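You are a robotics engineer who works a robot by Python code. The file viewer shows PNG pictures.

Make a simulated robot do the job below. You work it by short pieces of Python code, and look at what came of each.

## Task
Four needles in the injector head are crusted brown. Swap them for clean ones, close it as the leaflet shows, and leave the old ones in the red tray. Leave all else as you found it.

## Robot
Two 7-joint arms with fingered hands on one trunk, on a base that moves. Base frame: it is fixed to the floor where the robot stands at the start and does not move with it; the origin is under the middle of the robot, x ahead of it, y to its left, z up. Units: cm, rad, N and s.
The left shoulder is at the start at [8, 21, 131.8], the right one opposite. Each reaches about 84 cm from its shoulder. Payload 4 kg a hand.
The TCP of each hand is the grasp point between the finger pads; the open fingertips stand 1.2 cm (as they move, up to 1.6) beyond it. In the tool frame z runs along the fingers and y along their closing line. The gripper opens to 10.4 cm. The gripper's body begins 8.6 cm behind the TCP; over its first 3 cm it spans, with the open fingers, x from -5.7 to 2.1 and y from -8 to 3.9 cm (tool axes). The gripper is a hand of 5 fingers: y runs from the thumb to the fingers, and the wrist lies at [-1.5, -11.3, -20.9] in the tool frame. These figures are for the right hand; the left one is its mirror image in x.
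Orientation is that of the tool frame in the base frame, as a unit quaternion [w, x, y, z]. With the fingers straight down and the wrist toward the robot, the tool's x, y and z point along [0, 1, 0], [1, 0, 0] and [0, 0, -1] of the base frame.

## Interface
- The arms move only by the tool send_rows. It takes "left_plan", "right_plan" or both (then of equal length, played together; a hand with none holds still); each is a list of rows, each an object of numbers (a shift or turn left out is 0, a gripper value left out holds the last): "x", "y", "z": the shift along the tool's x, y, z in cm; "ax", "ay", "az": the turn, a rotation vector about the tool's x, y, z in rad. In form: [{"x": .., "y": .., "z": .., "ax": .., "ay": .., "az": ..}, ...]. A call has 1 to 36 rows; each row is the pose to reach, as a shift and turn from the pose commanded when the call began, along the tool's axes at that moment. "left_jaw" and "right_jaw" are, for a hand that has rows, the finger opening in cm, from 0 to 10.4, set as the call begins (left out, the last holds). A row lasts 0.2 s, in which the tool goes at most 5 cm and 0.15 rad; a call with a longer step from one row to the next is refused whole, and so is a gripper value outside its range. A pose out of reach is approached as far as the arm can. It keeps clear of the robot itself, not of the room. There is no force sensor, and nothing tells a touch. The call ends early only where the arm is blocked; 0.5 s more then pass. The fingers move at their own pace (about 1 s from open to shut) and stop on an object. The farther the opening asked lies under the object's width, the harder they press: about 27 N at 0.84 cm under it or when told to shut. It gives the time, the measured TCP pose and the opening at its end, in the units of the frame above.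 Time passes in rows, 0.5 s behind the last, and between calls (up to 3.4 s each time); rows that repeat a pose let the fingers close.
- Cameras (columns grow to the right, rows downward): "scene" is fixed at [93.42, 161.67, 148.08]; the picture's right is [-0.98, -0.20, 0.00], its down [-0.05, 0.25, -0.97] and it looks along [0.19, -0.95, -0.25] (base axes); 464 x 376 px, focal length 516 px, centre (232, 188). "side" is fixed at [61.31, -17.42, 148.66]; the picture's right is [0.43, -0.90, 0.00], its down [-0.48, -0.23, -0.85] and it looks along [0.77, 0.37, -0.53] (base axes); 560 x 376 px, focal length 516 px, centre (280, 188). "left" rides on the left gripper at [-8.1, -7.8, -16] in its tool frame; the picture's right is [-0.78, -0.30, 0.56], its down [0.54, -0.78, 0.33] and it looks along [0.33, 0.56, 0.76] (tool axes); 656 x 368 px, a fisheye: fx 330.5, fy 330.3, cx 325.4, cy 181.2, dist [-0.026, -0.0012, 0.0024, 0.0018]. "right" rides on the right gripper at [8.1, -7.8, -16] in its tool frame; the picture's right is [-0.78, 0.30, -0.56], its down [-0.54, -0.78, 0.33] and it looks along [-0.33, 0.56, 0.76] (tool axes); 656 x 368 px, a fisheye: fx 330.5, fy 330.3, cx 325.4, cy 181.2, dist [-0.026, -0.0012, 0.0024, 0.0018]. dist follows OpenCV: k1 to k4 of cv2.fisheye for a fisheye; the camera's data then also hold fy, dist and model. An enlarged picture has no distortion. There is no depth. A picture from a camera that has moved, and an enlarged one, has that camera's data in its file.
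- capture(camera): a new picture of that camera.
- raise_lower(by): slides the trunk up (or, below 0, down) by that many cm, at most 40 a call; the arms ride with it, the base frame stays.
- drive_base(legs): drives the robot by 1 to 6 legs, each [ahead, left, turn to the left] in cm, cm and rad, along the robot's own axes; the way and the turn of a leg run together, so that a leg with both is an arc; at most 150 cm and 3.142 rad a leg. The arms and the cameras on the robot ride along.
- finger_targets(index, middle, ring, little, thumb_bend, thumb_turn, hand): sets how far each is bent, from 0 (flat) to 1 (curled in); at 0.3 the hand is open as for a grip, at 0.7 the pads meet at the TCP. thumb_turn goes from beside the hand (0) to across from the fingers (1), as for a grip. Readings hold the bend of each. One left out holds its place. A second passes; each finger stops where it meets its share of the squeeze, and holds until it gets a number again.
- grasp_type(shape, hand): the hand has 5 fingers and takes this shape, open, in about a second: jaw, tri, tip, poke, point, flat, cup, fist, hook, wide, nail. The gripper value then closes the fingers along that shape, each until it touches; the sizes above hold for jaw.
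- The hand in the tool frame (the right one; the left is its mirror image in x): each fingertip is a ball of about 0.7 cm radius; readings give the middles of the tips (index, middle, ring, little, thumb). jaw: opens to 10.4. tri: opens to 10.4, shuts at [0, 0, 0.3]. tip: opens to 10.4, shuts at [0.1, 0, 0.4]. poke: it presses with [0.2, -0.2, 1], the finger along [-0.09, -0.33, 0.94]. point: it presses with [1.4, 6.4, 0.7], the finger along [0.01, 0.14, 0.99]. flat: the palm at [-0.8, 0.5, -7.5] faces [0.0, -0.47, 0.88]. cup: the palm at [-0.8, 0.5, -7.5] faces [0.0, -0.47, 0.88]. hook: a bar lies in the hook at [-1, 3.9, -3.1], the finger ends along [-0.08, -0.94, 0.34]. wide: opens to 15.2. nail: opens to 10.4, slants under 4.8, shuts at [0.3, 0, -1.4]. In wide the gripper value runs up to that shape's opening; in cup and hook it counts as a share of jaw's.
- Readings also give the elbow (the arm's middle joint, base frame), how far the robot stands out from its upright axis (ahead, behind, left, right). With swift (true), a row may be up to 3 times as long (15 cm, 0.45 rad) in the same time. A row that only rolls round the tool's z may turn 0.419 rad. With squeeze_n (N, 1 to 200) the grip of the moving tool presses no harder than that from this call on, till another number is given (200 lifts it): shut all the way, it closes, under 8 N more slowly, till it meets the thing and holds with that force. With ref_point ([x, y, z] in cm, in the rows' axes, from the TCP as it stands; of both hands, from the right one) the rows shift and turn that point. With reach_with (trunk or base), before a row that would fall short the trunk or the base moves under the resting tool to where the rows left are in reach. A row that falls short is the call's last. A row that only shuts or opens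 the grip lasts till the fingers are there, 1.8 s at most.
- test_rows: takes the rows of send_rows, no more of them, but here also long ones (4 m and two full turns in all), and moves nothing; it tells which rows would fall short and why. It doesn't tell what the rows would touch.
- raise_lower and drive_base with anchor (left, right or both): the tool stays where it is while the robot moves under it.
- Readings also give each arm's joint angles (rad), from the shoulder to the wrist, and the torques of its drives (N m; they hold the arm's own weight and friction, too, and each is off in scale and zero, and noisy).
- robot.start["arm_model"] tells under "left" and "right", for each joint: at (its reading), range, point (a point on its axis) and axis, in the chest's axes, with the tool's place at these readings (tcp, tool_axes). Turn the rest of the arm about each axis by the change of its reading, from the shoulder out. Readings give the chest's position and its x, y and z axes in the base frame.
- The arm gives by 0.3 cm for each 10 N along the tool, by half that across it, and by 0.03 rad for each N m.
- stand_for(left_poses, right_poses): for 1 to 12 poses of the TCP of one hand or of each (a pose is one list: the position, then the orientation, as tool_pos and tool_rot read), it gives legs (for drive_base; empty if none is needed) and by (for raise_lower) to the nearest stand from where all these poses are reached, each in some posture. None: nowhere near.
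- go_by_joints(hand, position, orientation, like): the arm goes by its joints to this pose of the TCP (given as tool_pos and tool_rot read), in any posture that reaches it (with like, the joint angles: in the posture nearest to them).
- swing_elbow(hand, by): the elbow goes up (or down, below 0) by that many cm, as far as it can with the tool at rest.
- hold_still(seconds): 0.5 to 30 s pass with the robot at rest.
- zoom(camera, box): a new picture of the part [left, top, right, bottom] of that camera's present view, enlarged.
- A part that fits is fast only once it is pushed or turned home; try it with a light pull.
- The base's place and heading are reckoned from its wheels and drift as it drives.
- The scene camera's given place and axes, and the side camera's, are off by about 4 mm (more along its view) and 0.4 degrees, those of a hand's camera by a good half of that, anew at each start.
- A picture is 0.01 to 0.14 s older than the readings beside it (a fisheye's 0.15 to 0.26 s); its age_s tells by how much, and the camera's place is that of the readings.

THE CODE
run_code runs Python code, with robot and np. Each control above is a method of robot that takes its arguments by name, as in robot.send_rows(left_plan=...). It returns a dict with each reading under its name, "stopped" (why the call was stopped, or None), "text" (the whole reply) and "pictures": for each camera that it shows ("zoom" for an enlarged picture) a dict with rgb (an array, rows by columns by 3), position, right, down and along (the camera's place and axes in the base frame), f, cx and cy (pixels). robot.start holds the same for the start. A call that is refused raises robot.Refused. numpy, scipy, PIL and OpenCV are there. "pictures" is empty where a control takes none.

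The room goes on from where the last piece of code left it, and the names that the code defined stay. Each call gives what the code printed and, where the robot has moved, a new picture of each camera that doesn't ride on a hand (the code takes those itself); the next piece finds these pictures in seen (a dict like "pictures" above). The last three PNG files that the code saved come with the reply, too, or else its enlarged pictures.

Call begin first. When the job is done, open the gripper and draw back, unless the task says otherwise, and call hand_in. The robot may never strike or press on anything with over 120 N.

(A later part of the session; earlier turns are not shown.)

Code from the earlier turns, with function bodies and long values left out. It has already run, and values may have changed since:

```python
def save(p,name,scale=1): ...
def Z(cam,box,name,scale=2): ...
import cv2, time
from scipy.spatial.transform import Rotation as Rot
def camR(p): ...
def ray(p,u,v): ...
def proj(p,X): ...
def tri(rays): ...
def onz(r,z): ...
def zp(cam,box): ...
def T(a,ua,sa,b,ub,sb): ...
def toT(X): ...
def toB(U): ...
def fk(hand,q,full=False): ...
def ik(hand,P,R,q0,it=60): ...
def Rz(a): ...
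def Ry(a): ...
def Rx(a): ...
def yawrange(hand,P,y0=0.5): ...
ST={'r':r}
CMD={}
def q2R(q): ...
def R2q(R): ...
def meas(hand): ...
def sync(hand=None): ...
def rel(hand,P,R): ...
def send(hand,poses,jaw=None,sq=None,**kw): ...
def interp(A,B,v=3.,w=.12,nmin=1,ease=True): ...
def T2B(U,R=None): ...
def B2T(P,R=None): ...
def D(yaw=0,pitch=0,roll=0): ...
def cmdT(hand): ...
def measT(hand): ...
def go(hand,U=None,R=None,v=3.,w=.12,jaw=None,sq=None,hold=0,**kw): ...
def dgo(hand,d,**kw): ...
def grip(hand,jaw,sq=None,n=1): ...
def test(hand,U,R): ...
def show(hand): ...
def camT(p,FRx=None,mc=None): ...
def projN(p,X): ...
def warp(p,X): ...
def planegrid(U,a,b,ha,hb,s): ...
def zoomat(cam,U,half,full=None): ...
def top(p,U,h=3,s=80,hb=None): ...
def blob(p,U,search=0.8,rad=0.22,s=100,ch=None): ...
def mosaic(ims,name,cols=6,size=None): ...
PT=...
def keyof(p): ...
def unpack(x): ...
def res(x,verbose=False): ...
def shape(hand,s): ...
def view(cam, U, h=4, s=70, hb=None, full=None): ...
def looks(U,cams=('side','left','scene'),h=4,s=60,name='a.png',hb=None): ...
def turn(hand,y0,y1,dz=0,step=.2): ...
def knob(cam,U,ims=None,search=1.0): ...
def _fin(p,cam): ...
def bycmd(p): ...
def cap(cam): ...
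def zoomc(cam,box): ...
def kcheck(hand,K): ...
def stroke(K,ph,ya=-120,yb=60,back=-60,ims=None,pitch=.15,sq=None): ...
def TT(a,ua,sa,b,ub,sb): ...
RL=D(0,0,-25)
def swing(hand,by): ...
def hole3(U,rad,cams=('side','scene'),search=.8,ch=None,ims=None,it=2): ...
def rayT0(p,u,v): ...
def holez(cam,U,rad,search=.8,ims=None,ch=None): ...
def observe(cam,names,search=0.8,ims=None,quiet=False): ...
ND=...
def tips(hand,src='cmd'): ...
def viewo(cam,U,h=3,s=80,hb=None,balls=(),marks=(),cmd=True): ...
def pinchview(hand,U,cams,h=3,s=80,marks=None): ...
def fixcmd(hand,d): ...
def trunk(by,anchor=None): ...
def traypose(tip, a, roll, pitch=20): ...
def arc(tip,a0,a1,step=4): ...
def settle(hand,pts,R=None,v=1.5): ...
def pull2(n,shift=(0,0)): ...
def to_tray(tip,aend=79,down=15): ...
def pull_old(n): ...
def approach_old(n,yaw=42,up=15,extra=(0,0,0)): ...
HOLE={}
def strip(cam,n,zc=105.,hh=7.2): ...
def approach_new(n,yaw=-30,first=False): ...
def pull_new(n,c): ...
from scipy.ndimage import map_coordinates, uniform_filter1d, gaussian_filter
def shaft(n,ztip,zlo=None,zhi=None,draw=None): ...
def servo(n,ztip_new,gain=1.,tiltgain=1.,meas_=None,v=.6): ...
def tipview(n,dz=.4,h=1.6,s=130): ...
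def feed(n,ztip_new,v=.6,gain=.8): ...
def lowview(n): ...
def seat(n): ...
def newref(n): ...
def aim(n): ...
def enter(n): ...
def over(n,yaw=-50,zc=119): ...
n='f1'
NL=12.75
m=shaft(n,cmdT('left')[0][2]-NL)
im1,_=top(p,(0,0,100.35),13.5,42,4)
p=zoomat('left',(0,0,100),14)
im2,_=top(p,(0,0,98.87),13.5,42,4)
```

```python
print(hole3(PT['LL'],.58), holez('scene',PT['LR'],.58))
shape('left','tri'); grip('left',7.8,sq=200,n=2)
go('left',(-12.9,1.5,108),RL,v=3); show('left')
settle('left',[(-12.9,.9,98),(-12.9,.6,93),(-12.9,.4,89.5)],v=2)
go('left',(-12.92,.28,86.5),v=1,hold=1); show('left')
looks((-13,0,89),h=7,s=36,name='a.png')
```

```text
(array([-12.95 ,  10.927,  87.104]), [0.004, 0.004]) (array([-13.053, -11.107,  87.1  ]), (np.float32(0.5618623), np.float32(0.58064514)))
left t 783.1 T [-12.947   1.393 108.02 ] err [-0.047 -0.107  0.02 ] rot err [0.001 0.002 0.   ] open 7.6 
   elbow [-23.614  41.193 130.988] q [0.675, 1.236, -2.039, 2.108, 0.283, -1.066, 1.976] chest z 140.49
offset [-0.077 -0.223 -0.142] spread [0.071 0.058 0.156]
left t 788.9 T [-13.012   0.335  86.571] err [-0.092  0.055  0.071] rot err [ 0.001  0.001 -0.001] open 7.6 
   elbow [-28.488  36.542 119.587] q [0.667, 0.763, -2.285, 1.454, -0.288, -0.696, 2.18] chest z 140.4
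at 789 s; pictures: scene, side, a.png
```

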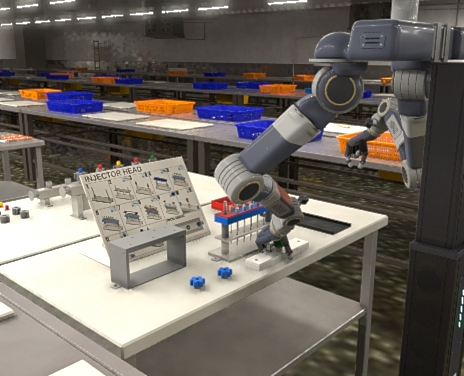

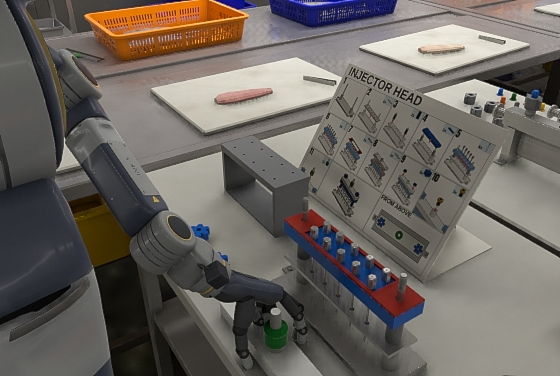

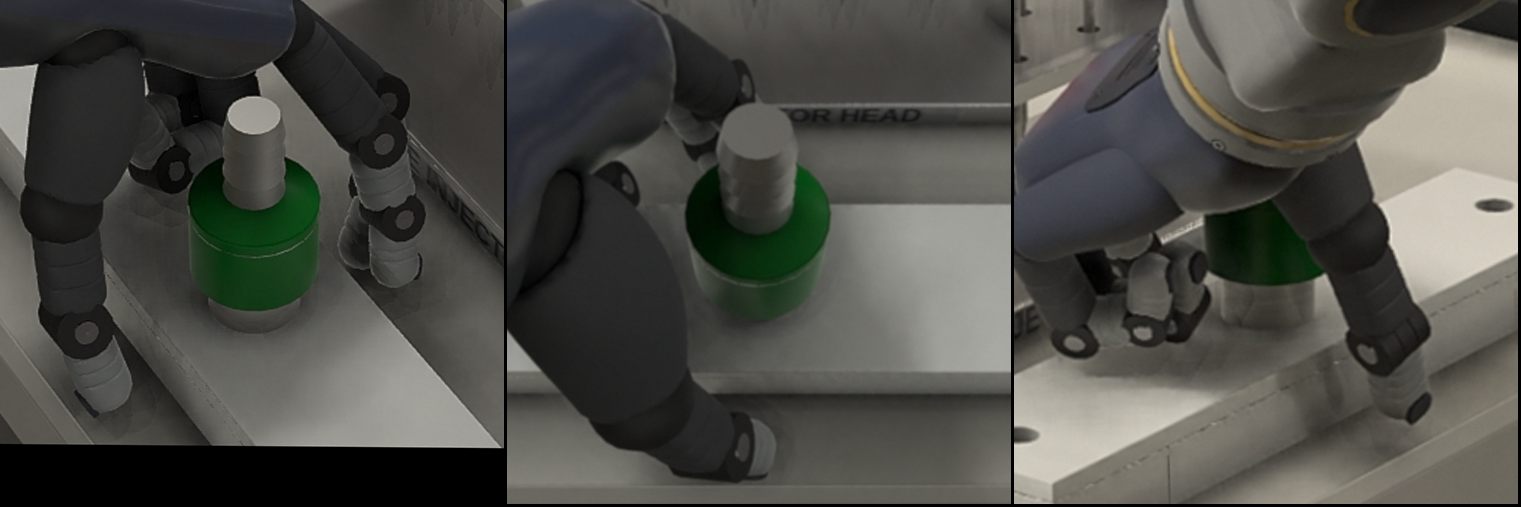

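```python
dgo('left',(0,0,-.15)); grip('left',0,sq=200); r=send('left',[CMD['left']]*7); print(r['left_opening'],r['left_fingertips'])
r=dgo('left',(0,0,1.5),v=.5); print(r['left_opening'],r['left_fingertips'])
assert 3.8<r['left_opening']<5.8
r=go('left',(-12.92,.28,107.3),v=2); print(r['left_opening'],r['left_fingertips'])
r=go('left',(0.05,.35,107.3),v=2); r=go('left',(0.05,.35,106.2),v=1,hold=2); show('left'); print(r['left_fingertips'])
ims=[]; zt=106.2+.75
hl=hole3((0,11,zt),.58,ims=ims); hr=hole3((0,-11,zt),.58,ims=ims); print(hl,hr)
mosaic(ims,'b.png',4,200)
mosaic([view('side',(0,0,104),14,40,10),view('scene',(0,0,104),14,40,7)],'a.png',1)
```

```text
4.55 [[-0.81, 3.17, 0.36], [0.81, 3.21, 0.27], [2.58, -0.51, -6.52], [3.68, -0.49, -7.04], [0.01, -3.38, 0.34]]
4.46 [[-0.81, 3.17, 0.36], [0.93, 3.14, 0.43], [2.52, -0.43, -6.64], [3.68, -0.49, -7.04], [0.01, -3.38, 0.34]]
4.37 [[-0.81, 3.17, 0.36], [0.93, 3.14, 0.43], [2.52, -0.43, -6.64], [3.68, -0.49, -7.04], [-0.11, -3.39, 0.31]]
left t 801.3 T [  0.004   0.508 106.24 ] err [-0.046  0.158  0.04 ] rot err [0.001 0.002 0.001] open 4.35 
   elbow [-20.185  37.97  134.118] q [0.513, 1.332, -1.927, 1.641, 0.583, -0.745, 1.761] chest z 140.23
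[[-0.81, 3.17, 0.36], [0.93, 3.14, 0.43], [2.52, -0.43, -6.64], [3.68, -0.49, -7.04], [0.1, -3.27, 0.31]]
(array([  0.361,  10.867, 106.892]), [0.038, 0.038]) (array([ -0.237, -11.036, 106.619]), [0.015, 0.015])
at 801 s; pictures: scene, side, b.png, a.png
```

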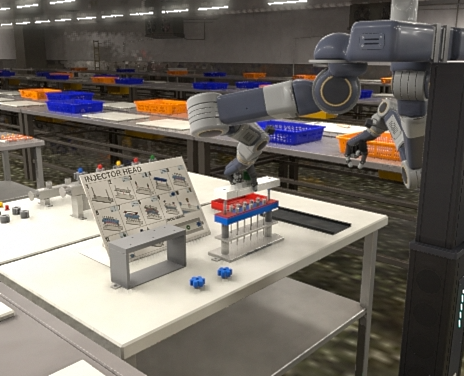

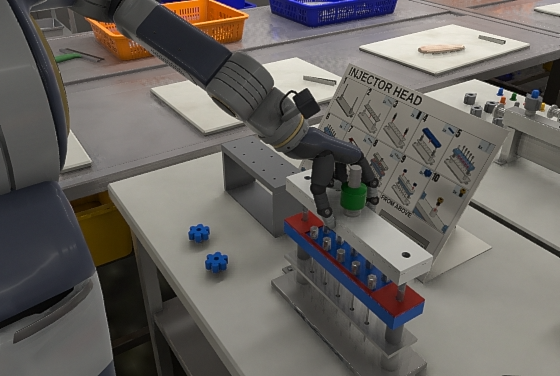

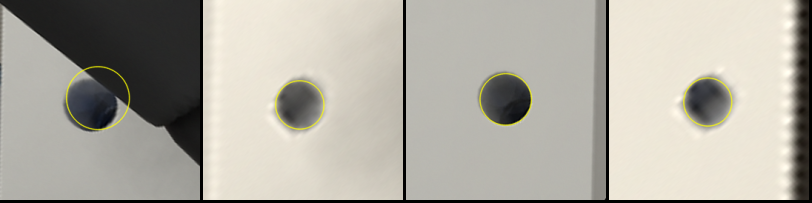

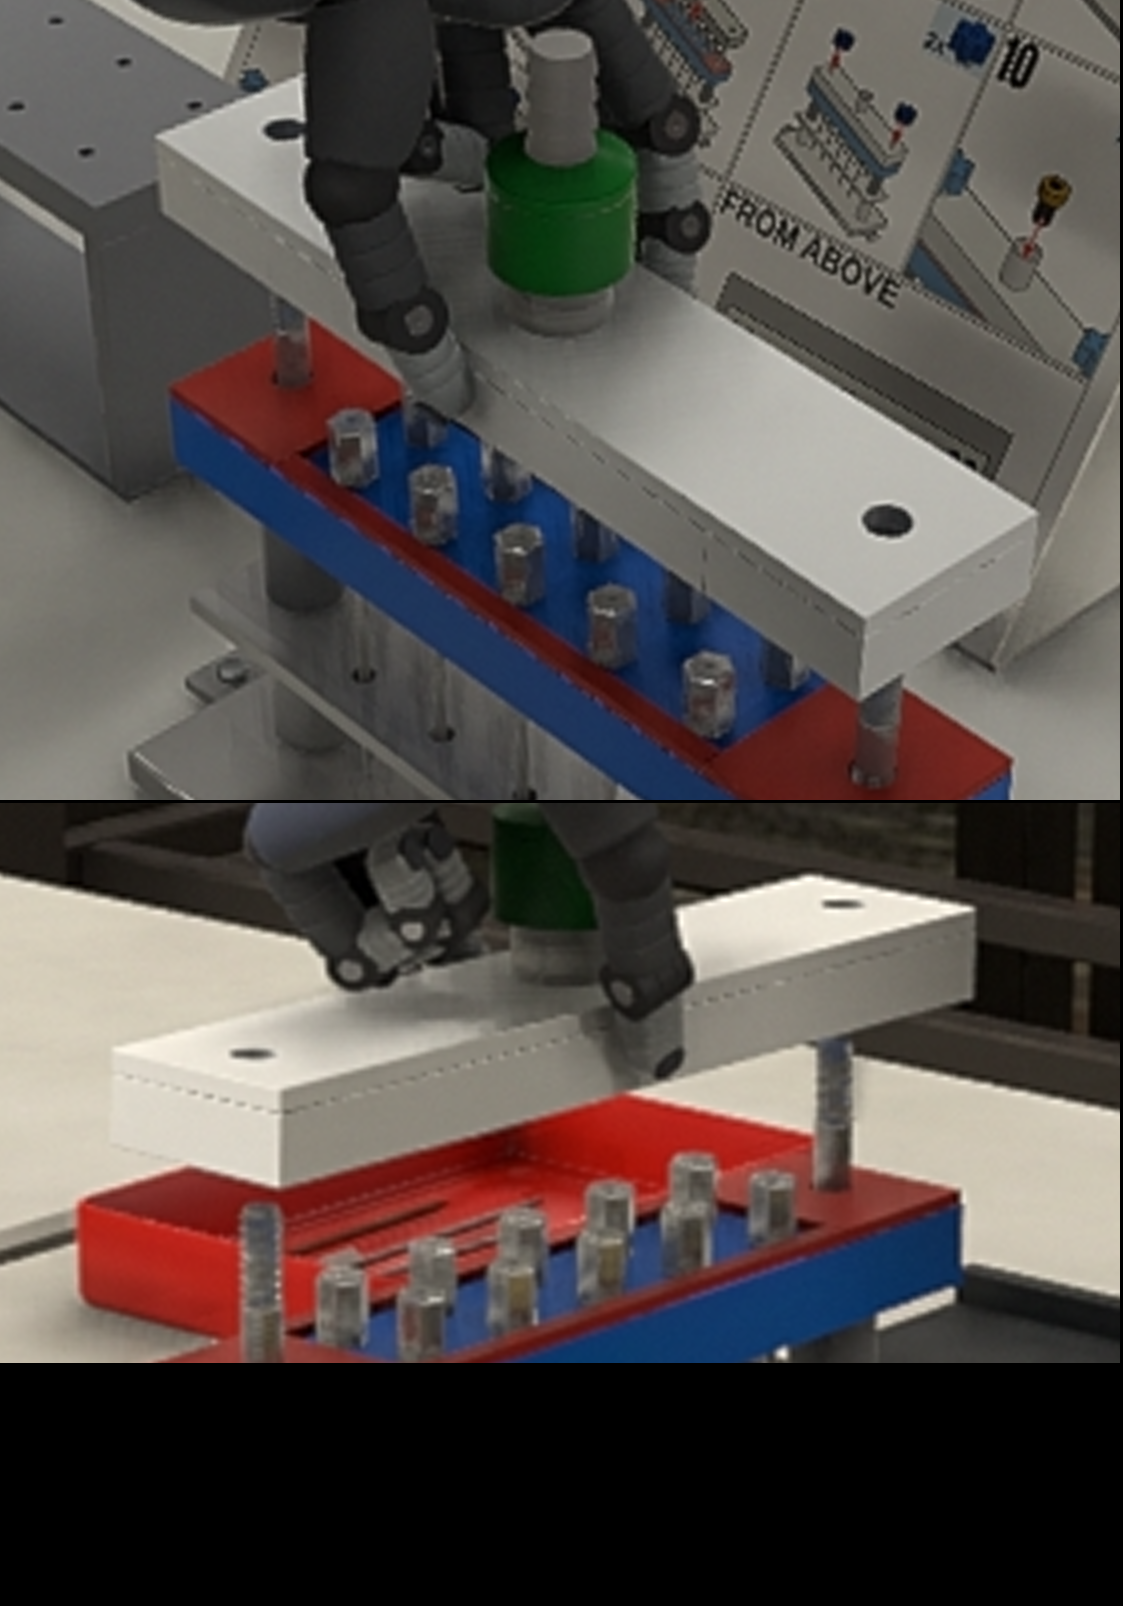

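```python
def lidmeas(ims=None,search=.5):
    U,R=cmdT('left'); zt=U[2]+.6
    hl,el=hole3((0,11,zt),.58,ims=ims,search=search); hr,er=hole3((0,-11,zt),.58,ims=ims,search=search)
    print('L',hl,el,'R',hr,er,'len',np.linalg.norm(hl-hr)); return hl,hr
def lidfix(hl,hr,ztop,gain=1.,tu=0,tgt=(0,0),v=.6):
    U,R=cmdT('left'); c=(hl+hr)/2; d=hl-hr; d/=np.linalg.norm(d)
    w=np.cross(d,[0,1,0])*gain+np.array([0,-tu,0]); Rw=Rot.from_rotvec(w).as_matrix()
    cn=np.r_[c[:2]+gain*(np.array(tgt)-c[:2]),ztop]
    go('left',cn+Rw@(U-c),Rw@R,v=v,hold=1)
lidfix(np.array([.28,10.98,106.88]),hr[0],106.7)
ims=[]; hl,hr=lidmeas(ims); mosaic(ims,'b.png',4,200)
c_=(hl+hr)/2; up=np.cross([1,0,0],(hl-hr)/22.05)
a=[viewo(cam,(0,v_,101.5),1.5,100,2.5,marks=[(0,v_,z) for z in(99.3,100.5,102,103.25)]) for v_ in(11.03,-11.03) for cam in('side','scene')]
a+=[viewo('side',c_+[0,0,4.5],2.5,60,4.1,marks=[c_+up*7.4,c_])]
mosaic(a,'a.png')
```

```text
L [ -0.1    10.96  106.796] [0.021, 0.021] R [  0.065 -11.053 106.867] [0.014, 0.014] len 22.013319132440884
at 802 s; pictures: scene, side, b.png, a.png
```

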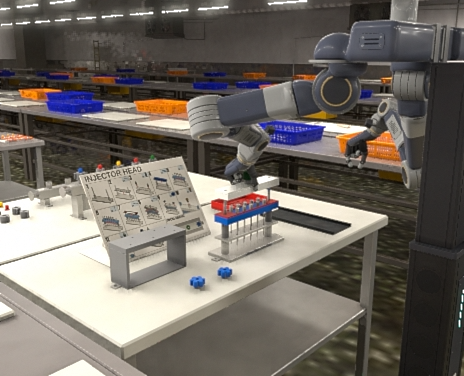

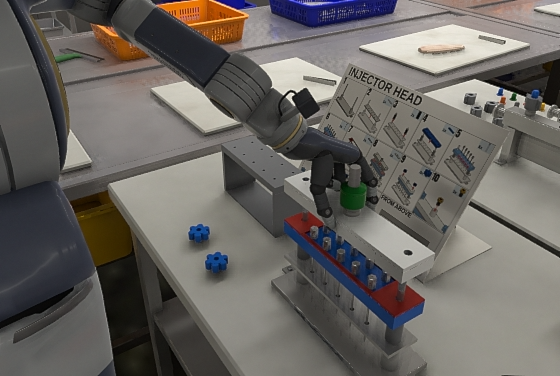

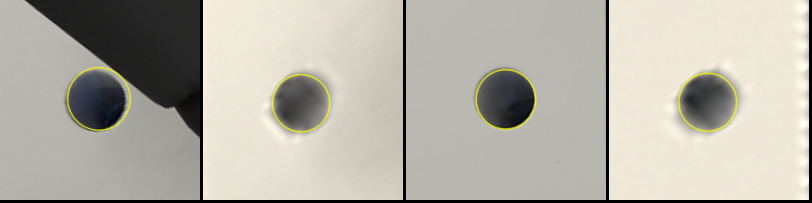

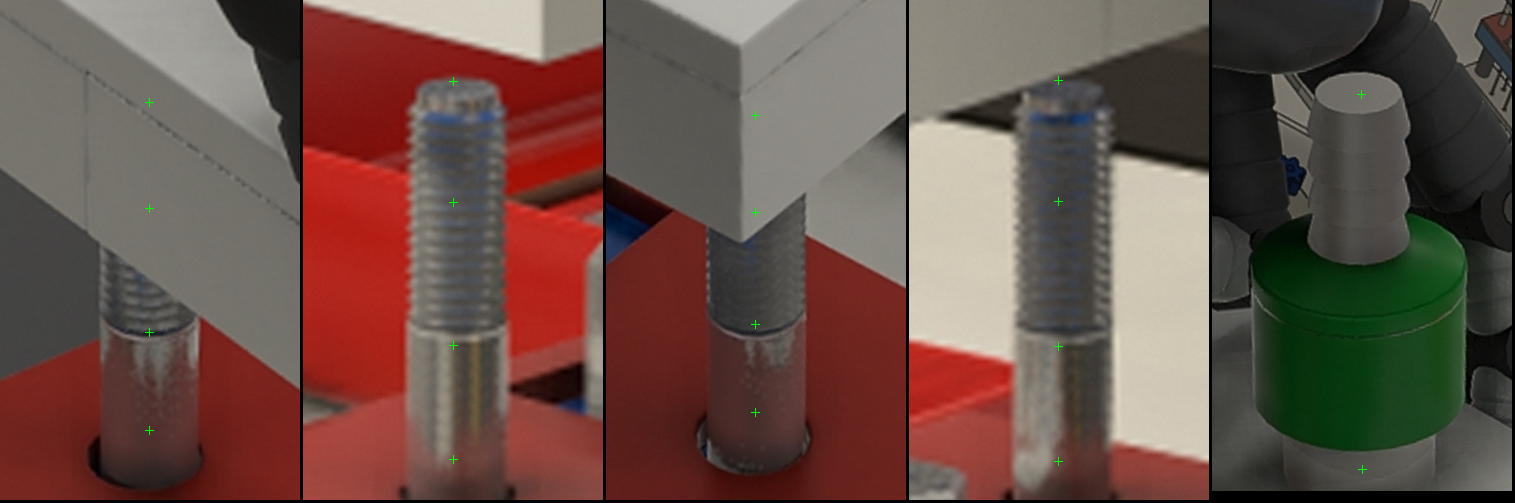

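```python
TG=(-.04,-.03)
lidfix(hl+[-.02,.03,0],hr,106.05,gain=.8,tgt=TG)
ims=[]; hl,hr=lidmeas(ims); mosaic(ims,'b.png',4,200)
eL=hl[:2]-[TG[0],TG[1]+11.02]; eR=hr[:2]-[TG[0],TG[1]-11.02]; print(eL,eR)
if max(np.linalg.norm(eL),np.linalg.norm(eR))<.13:
    lidfix(hl,hr,105.1,gain=.5,tgt=TG,v=.4); show('left')
    hl,hr=lidmeas(ims); print(ST['r']['left_fingertips'])
mosaic(ims,'b.png',4,200)
mosaic([view('side',(0,0,103),14,40,10),view('scene',(0,0,103),14,40,7)],'a.png',1)
```

```text
L [  0.071  10.829 105.991] [0.02, 0.02] R [  0.038 -11.158 106.013] [0.016, 0.016] len 21.987235575682412
[ 0.111 -0.161] [ 0.078 -0.108]
at 803 s; pictures: scene, side, b.png, a.png
```

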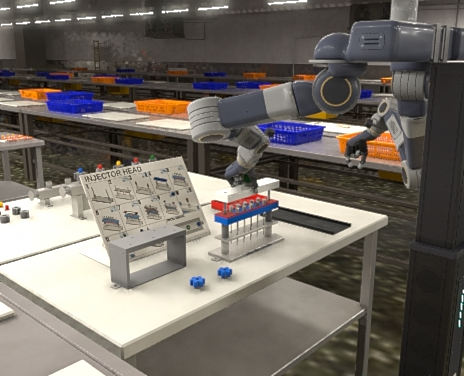

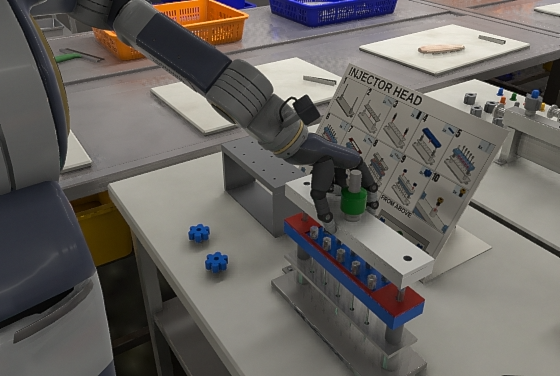

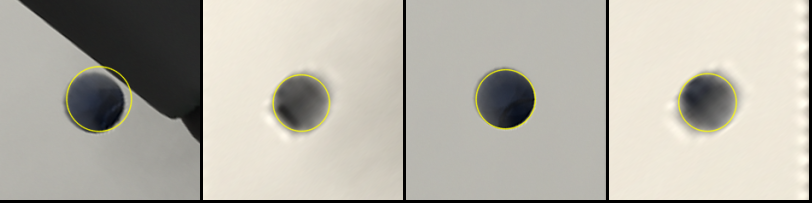

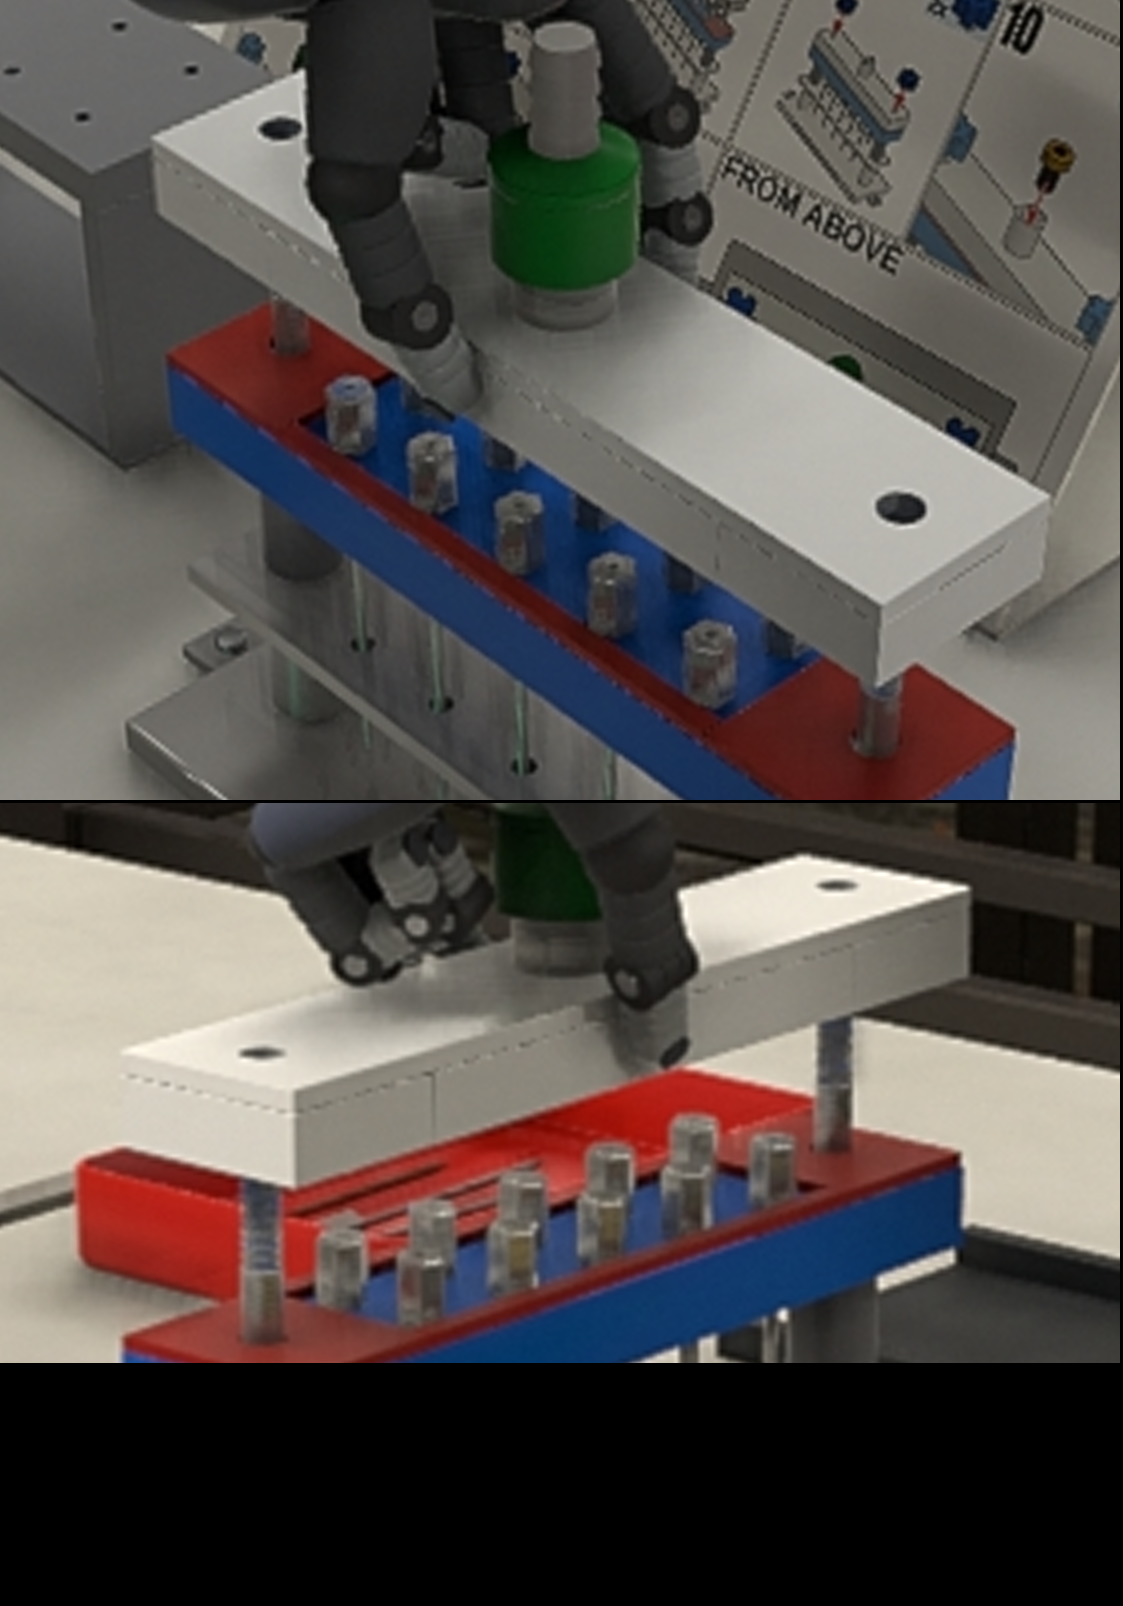

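```python
BL=np.array([-.04,.05,0])
ims=[]
for k in range(4):
    lidfix(hl+BL,hr,105.9,gain=.75,tgt=TG)
    hl,hr=lidmeas(ims); eL=(hl+BL)[:2]-[TG[0],TG[1]+11.02]; eR=hr[:2]-[TG[0],TG[1]-11.02]; print(eL,eR)
    if max(np.linalg.norm(eL),np.linalg.norm(eR))<.11: break
else: raise RuntimeError('not aligned')
lidfix(hl+BL,hr,105.1,gain=.5,tgt=TG,v=.4); show('left')
hl,hr=lidmeas(ims); print(ST['r']['left_fingertips'])
mosaic(ims,'b.png',4,160)
```

```text
L [ -0.25   10.821 105.932] [0.116, 0.116] R [  0.374 -11.069 105.983] [0.0, 0.0] len 21.899487999925093
[-0.25  -0.119] [ 0.414 -0.019]
L [ -0.054  11.016 105.929] [0.027, 0.027] R [ -0.053 -10.962 105.744] [0.016, 0.016] len 21.979268672210942
[-0.054  0.076] [-0.013  0.088]
left t 804.9 T [ -0.039   0.633 104.55 ] err [0.036 0.165 0.081] rot err [ 0.002  0.003 -0.001] open 4.35 
   elbow [-20.602  38.264 132.348] q [0.52, 1.292, -1.946, 1.614, 0.543, -0.71, 1.766] chest z 140.18
L [ -0.027  10.928 105.533] [0.027, 0.027] R [ -0.058 -11.028 104.749] [0.032, 0.032] len 21.969958138457315
[[-0.78, 3.18, 0.4], [0.93, 3.14, 0.43], [2.52, -0.43, -6.64], [3.68, -0.49, -7.04], [0.02, -3.39, 0.19]]
at 805 s; pictures: scene, side, b.png
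```

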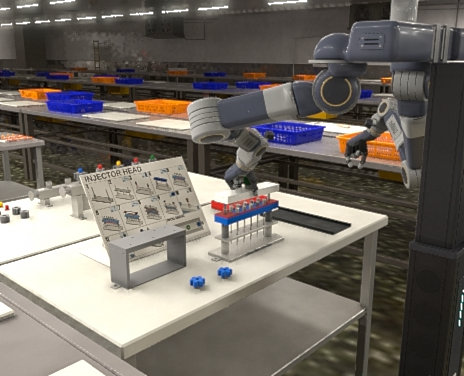

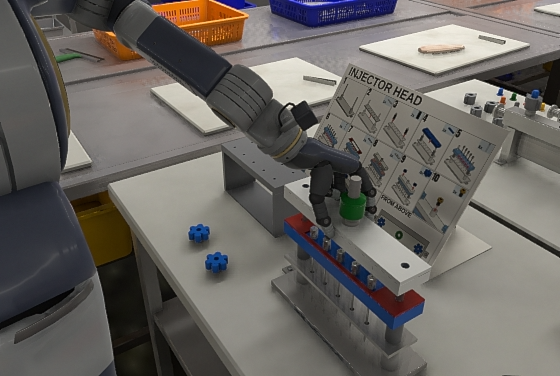

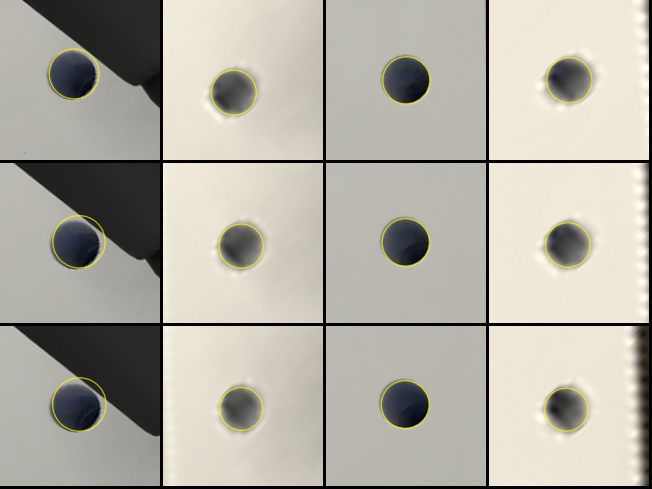

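```python
dgo('left',(.04,-.15,.05),hold=2)
ims=[]; hl,hr=lidmeas(ims,search=.7); show('left'); print(ST['r']['left_fingertips'])
mosaic(ims,'b.png',4,160)
mosaic([view('side',(0,0,103),14,40,10),view('scene',(0,0,103),14,40,7)],'a.png',1)
```

```text
L [ -0.117  10.82  105.571] [0.018, 0.018] R [ -0.056 -11.185 104.728] [0.013, 0.013] len 22.021929774264926
left t 805.6 T [ -0.005   0.384 104.46 ] err [ 0.03   0.066 -0.059] rot err [0.004 0.007 0.003] open 4.35 
   elbow [-20.407  37.927 132.718] q [0.515, 1.292, -1.944, 1.611, 0.545, -0.714, 1.766] chest z 140.19
[[-0.65, 3.22, 0.35], [0.93, 3.14, 0.43], [2.52, -0.43, -6.64], [3.68, -0.49, -7.04], [0.02, -3.39, 0.19]]
at 806 s; pictures: scene, side, b.png, a.png
```

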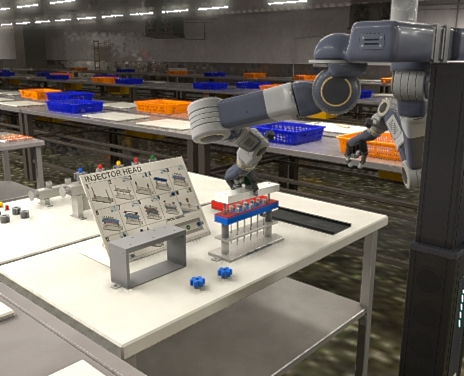

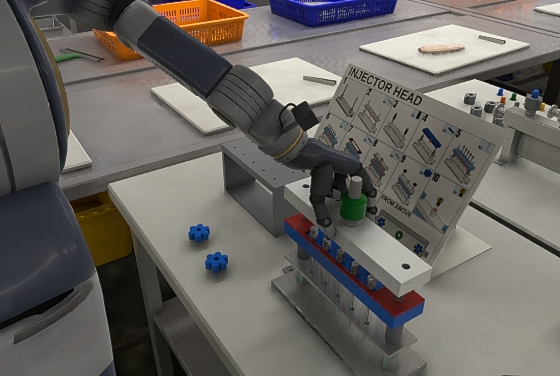

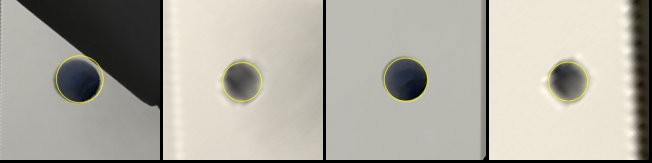

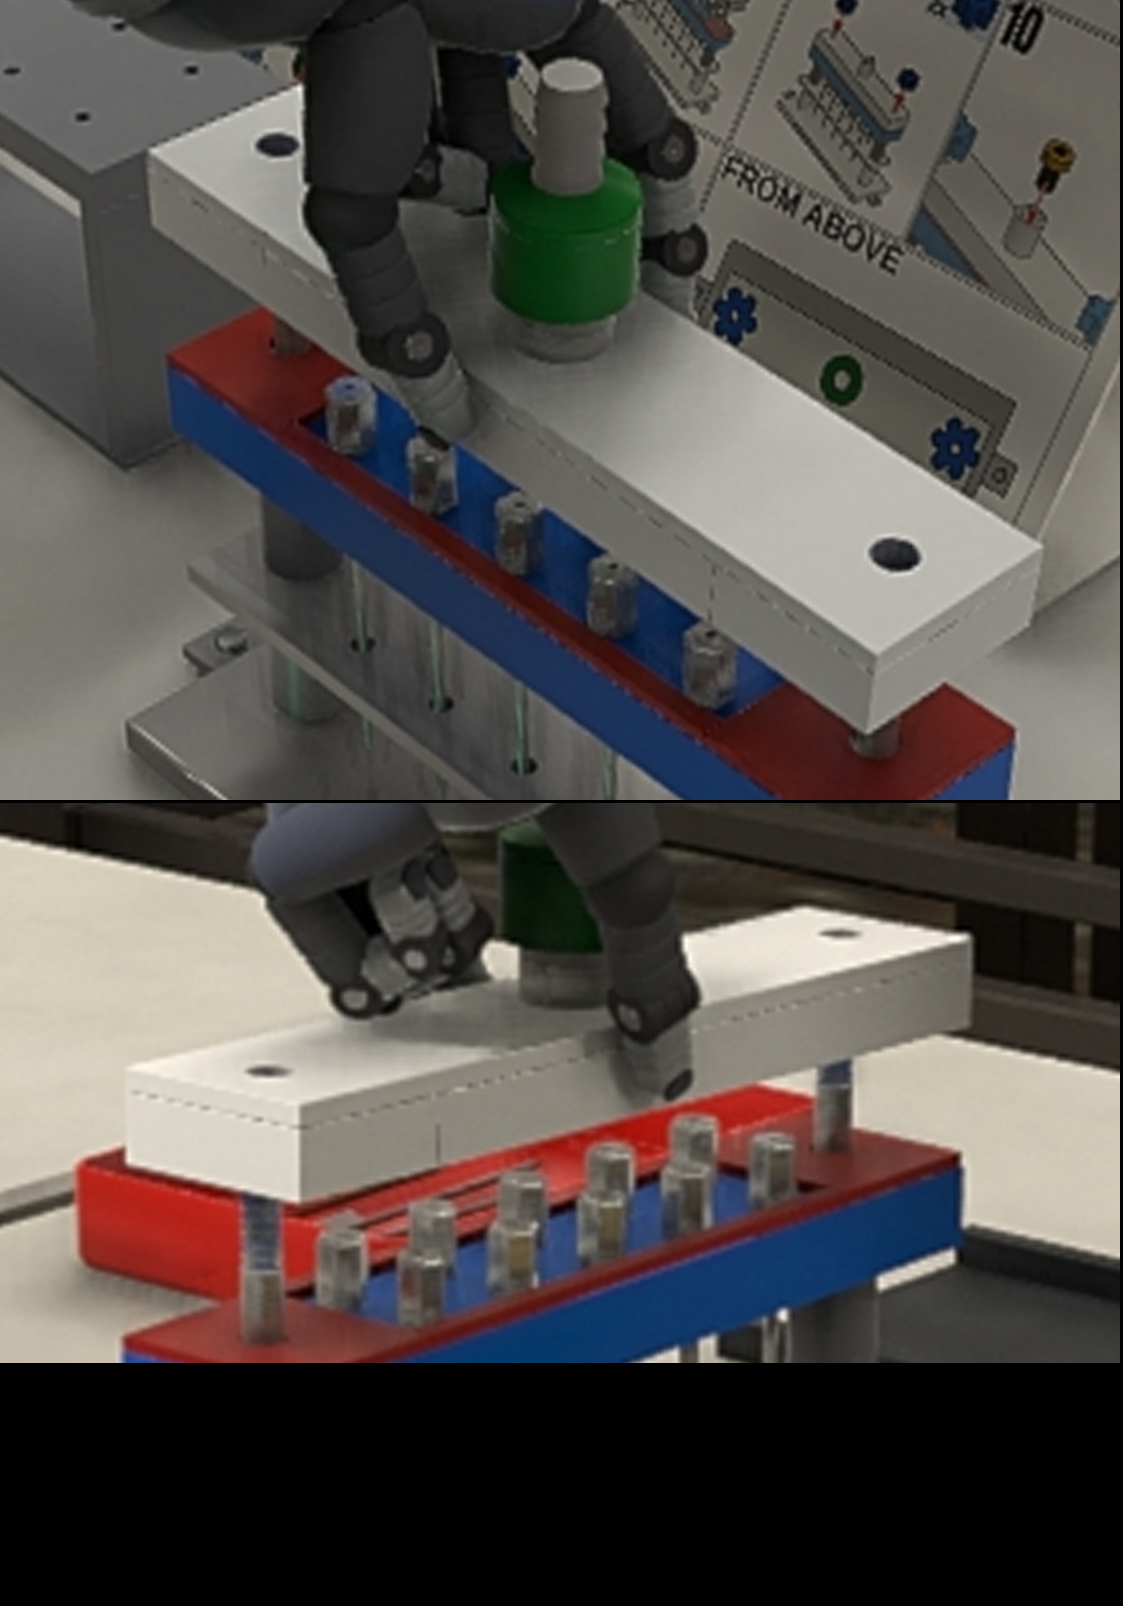

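```python
def rot_about(c,w,d=(0,0,0),v=.3,hold=1):
    U,R=cmdT('left'); Rw=Rot.from_rotvec(w).as_matrix(); c=np.array(c,float)
    go('left',c+Rw@(U-c)+np.array(d,float),Rw@R,v=v,w=.015,hold=hold)
piv=np.array([-.04,-11.06,102.7])
rot_about(piv,[0,0,-.0055],(0,.02,0))
ims=[]; hl,hr=lidmeas(ims,search=.7)
rot_about(piv,[-.02,0,0])
hl,hr=lidmeas(ims,search=.7); show('left'); print(ST['r']['left_fingertips'])
mosaic(ims,'b.png',4,160)
```

```text
L [  0.128  10.763 105.532] [0.033, 0.033] R [ -0.074 -11.18  104.732] [0.013, 0.013] len 21.95837092023709
L [  0.235  10.775 105.029] [0.049, 0.049] R [ -0.076 -11.133 104.753] [0.017, 0.017] len 21.91204309008615
left t 806.9 T [  0.151   0.339 104.24 ] err [ 0.124 -0.033 -0.051] rot err [0.004 0.004 0.003] open 4.35 
   elbow [-20.591  38.283 131.968] q [0.529, 1.274, -1.944, 1.604, 0.531, -0.684, 1.761] chest z 140.19
[[-0.65, 3.22, 0.35], [0.93, 3.14, 0.43], [2.52, -0.43, -6.64], [3.68, -0.49, -7.04], [0.06, -3.29, 0.3]]
at 807 s; pictures: scene, side, b.png
```

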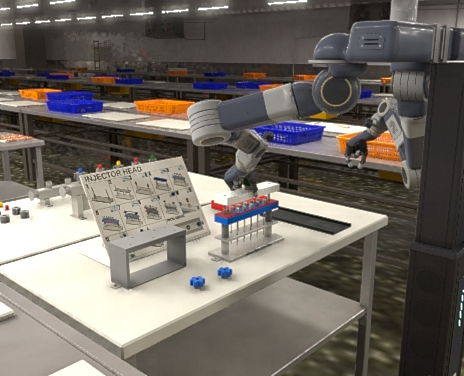

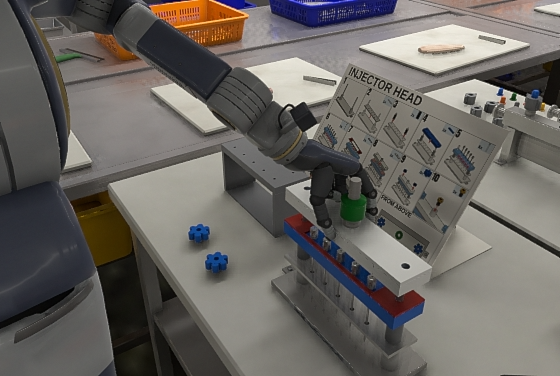

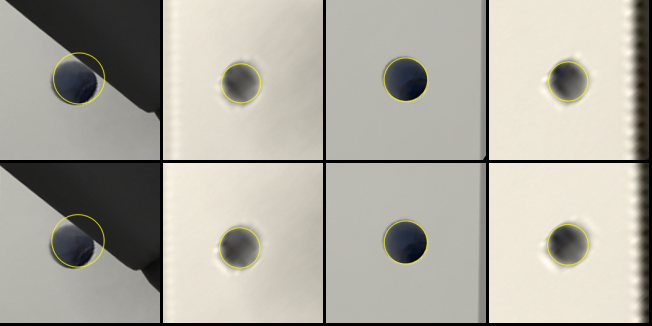

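```python
rot_about(piv,[-.013,0,.002],(0,.06,-.6),v=.4)
def lidz():
    U,R=cmdT('left'); zt=U[2]+.6; out=[]
    for v_,cam in((11.0,'scene'),(-11.06,'side'),(-11.06,'scene')):
        Uh=np.array([-.04,v_,zt]); p=zoomat(cam,Uh,2.5); c_,q,im=blob(p,Uh,1.2 if cam=='scene' else .6,.58,60)
        o=camT(p)['position']; d=c_-o; t=((Uh[:2]-o[:2])@d[:2])/(d[:2]@d[:2]); out.append(o+t*d)
    print('TCP',U[2].round(2),*out); return out
lidz()
dgo('left',(0,0,-.7),v=.4); lidz(); show('left')
mosaic([view('side',(0,0,102),14,40,10),view('scene',(0,0,102),14,40,7)],'a.png',1)
```

```text
TCP 103.54 [ -0.065  10.977 104.068] [ -0.046 -11.053 104.461] [ -0.071 -11.085 104.455]
TCP 102.84 [ -0.05   10.99  103.167] [ -0.067 -11.027 103.878] [ -0.045 -11.064 103.845]
left t 808.9 T [  0.094   0.468 102.85 ] err [0.09  0.016 0.008] rot err [0.005 0.004 0.004] open 4.35 
   elbow [-21.053  38.48  130.528] q [0.539, 1.225, -1.953, 1.576, 0.487, -0.66, 1.765] chest z 140.19
at 809 s; pictures: scene, side, a.png
```

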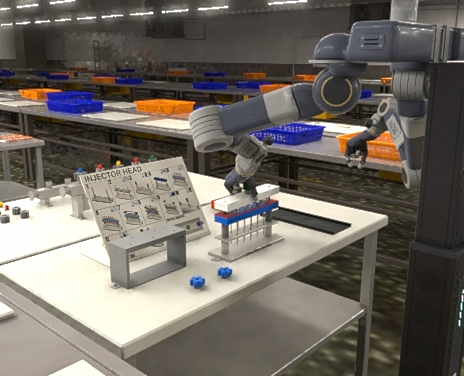

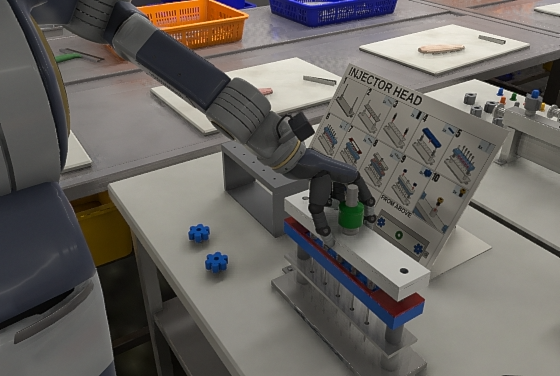

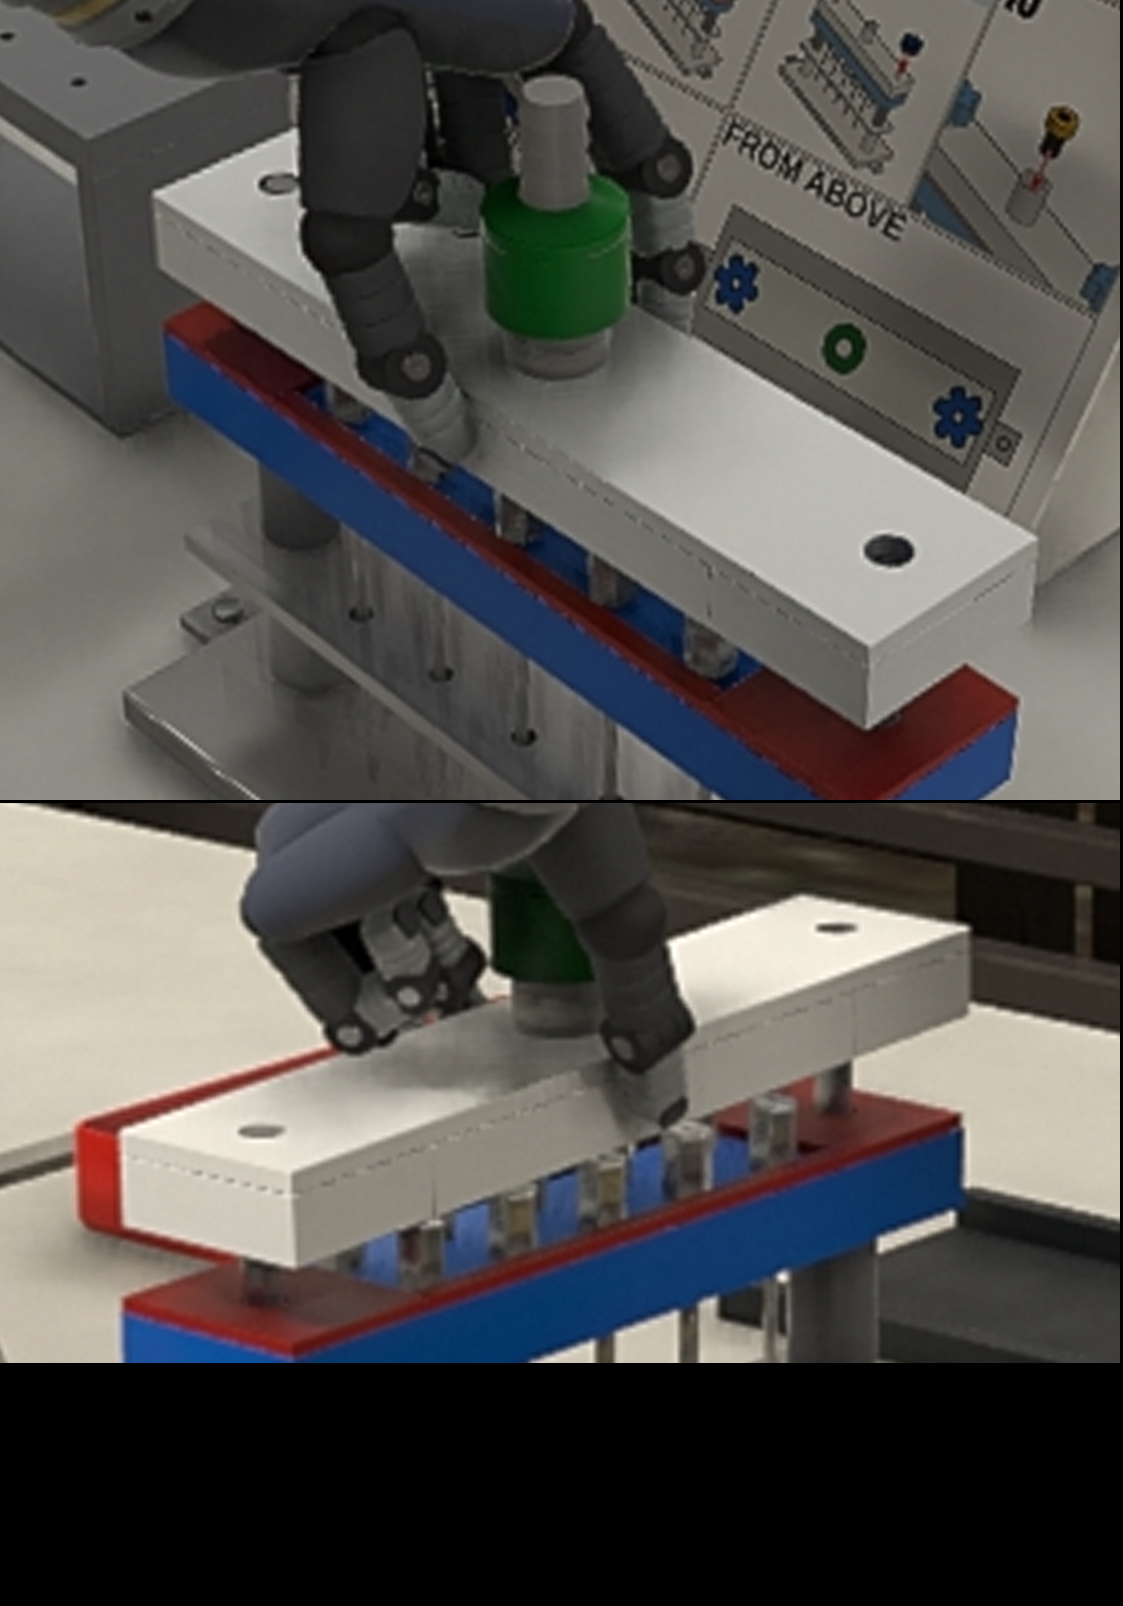

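```python
rot_about((-.04,11,102),[.026,0,0],(-.05,-.06,-.1),v=.4)
dgo('left',(0,0,-.7),v=.4); show('left')
a=[view('scene',(0,0,101),14,40,5)]
dgo('left',(0,0,-.6),v=.4); show('left')
a+=[view('scene',(0,0,101),14,40,5)]
mosaic(a,'a.png',1)
```

```text
left t 810.5 T [ -0.014   0.565 101.88 ] err [0.032 0.191 0.112] rot err [-0.003  0.002  0.   ] open 4.35 
   elbow [-20.995  37.906 130.459] q [0.524, 1.208, -1.967, 1.55, 0.459, -0.658, 1.772] chest z 140.54
left t 811.5 T [ -0.003   0.49  101.73 ] err [0.043 0.116 0.562] rot err [-0.008 -0.002 -0.001] open 4.36 
   elbow [-21.155  37.879 130.429] q [0.525, 1.199, -1.965, 1.539, 0.452, -0.646, 1.766] chest z 140.54
at 812 s; pictures: scene, side, a.png
```

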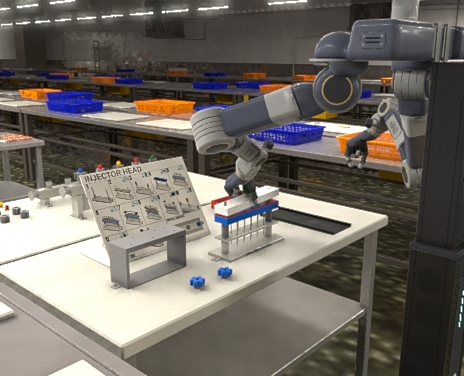

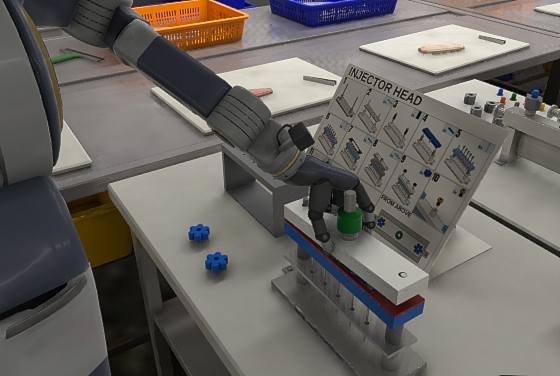

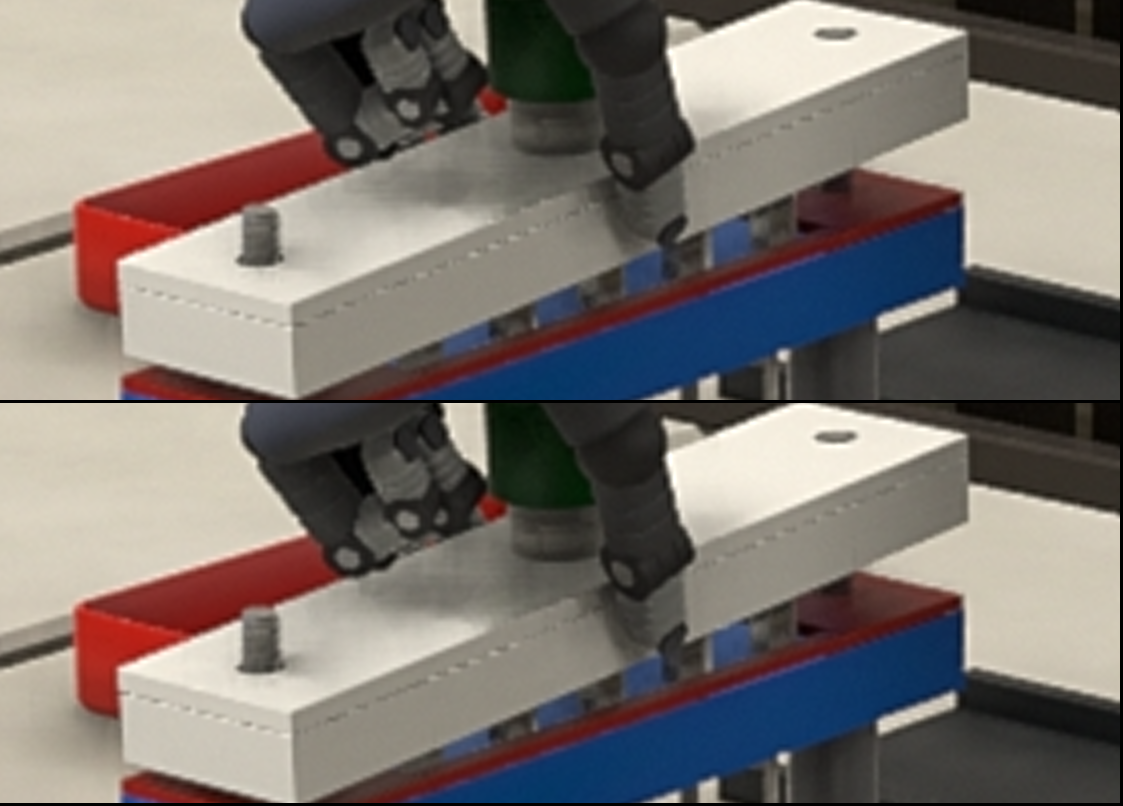

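```python
def ends(draw=None):
    out=[]
    for v_ in(11.5,-11.5):
        U=np.array([-2.82,v_,101.]); p=zoomat('scene',U,4)
        G=planegrid(U,[0,-1,0],[0,0,-1],.7,3.2,60); im=warp(p,G); g=gaussian_filter(im[...,1].astype(float).mean(1),1.5); zs=G[:,0,2]
        f=im.astype(float).mean(1); grey=(f[:,1]>.8*f[:,0])&(f[:,1]>.8*f[:,2])&(g>90)
        # lowest run of grey that is at least 1.5 cm tall
        i=len(zs)-1; zb=None
        while i>95:
            if grey[i-90:i].all(): zb=zs[i]; break
            i-=1
        out.append(zb)
        if draw is not None:
            im=im.copy(); cv2.line(im,(0,i),(30,i),(0,255,0),1); draw.append(im)
    print('bottom z L,R',np.round(np.array(out,float),2),'TCP',cmdT('left')[0],'err',measT('left')[0]-cmdT('left')[0]); return out
dr=[]
dgo('left',(0,0,.5),v=.4); ends(dr)
rot_about((-.04,-11.06,102),[.035,0,0],v=.4); ends(dr)
rot_about((-.04,-11.06,102),[.02,0,0],v=.4); e_=ends(dr)
mosaic(dr,'b.png'); mosaic([view('scene',(0,0,101),14,40,6),view('side',(0,0,102),14,40,10)],'a.png',1)
```

```text
bottom z L,R [99.41 99.41] TCP [ -0.046   0.374 101.667] err [0.186 0.169 0.042]
bottom z L,R [99.74 99.41] TCP [ -0.046   0.378 102.068] err [0.131 0.178 0.002]
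bottom z L,R [99.91 99.41] TCP [ -0.046   0.375 102.296] err [ 0.132  0.181 -0.177]
at 814 s; pictures: scene, side, b.png, a.png
```

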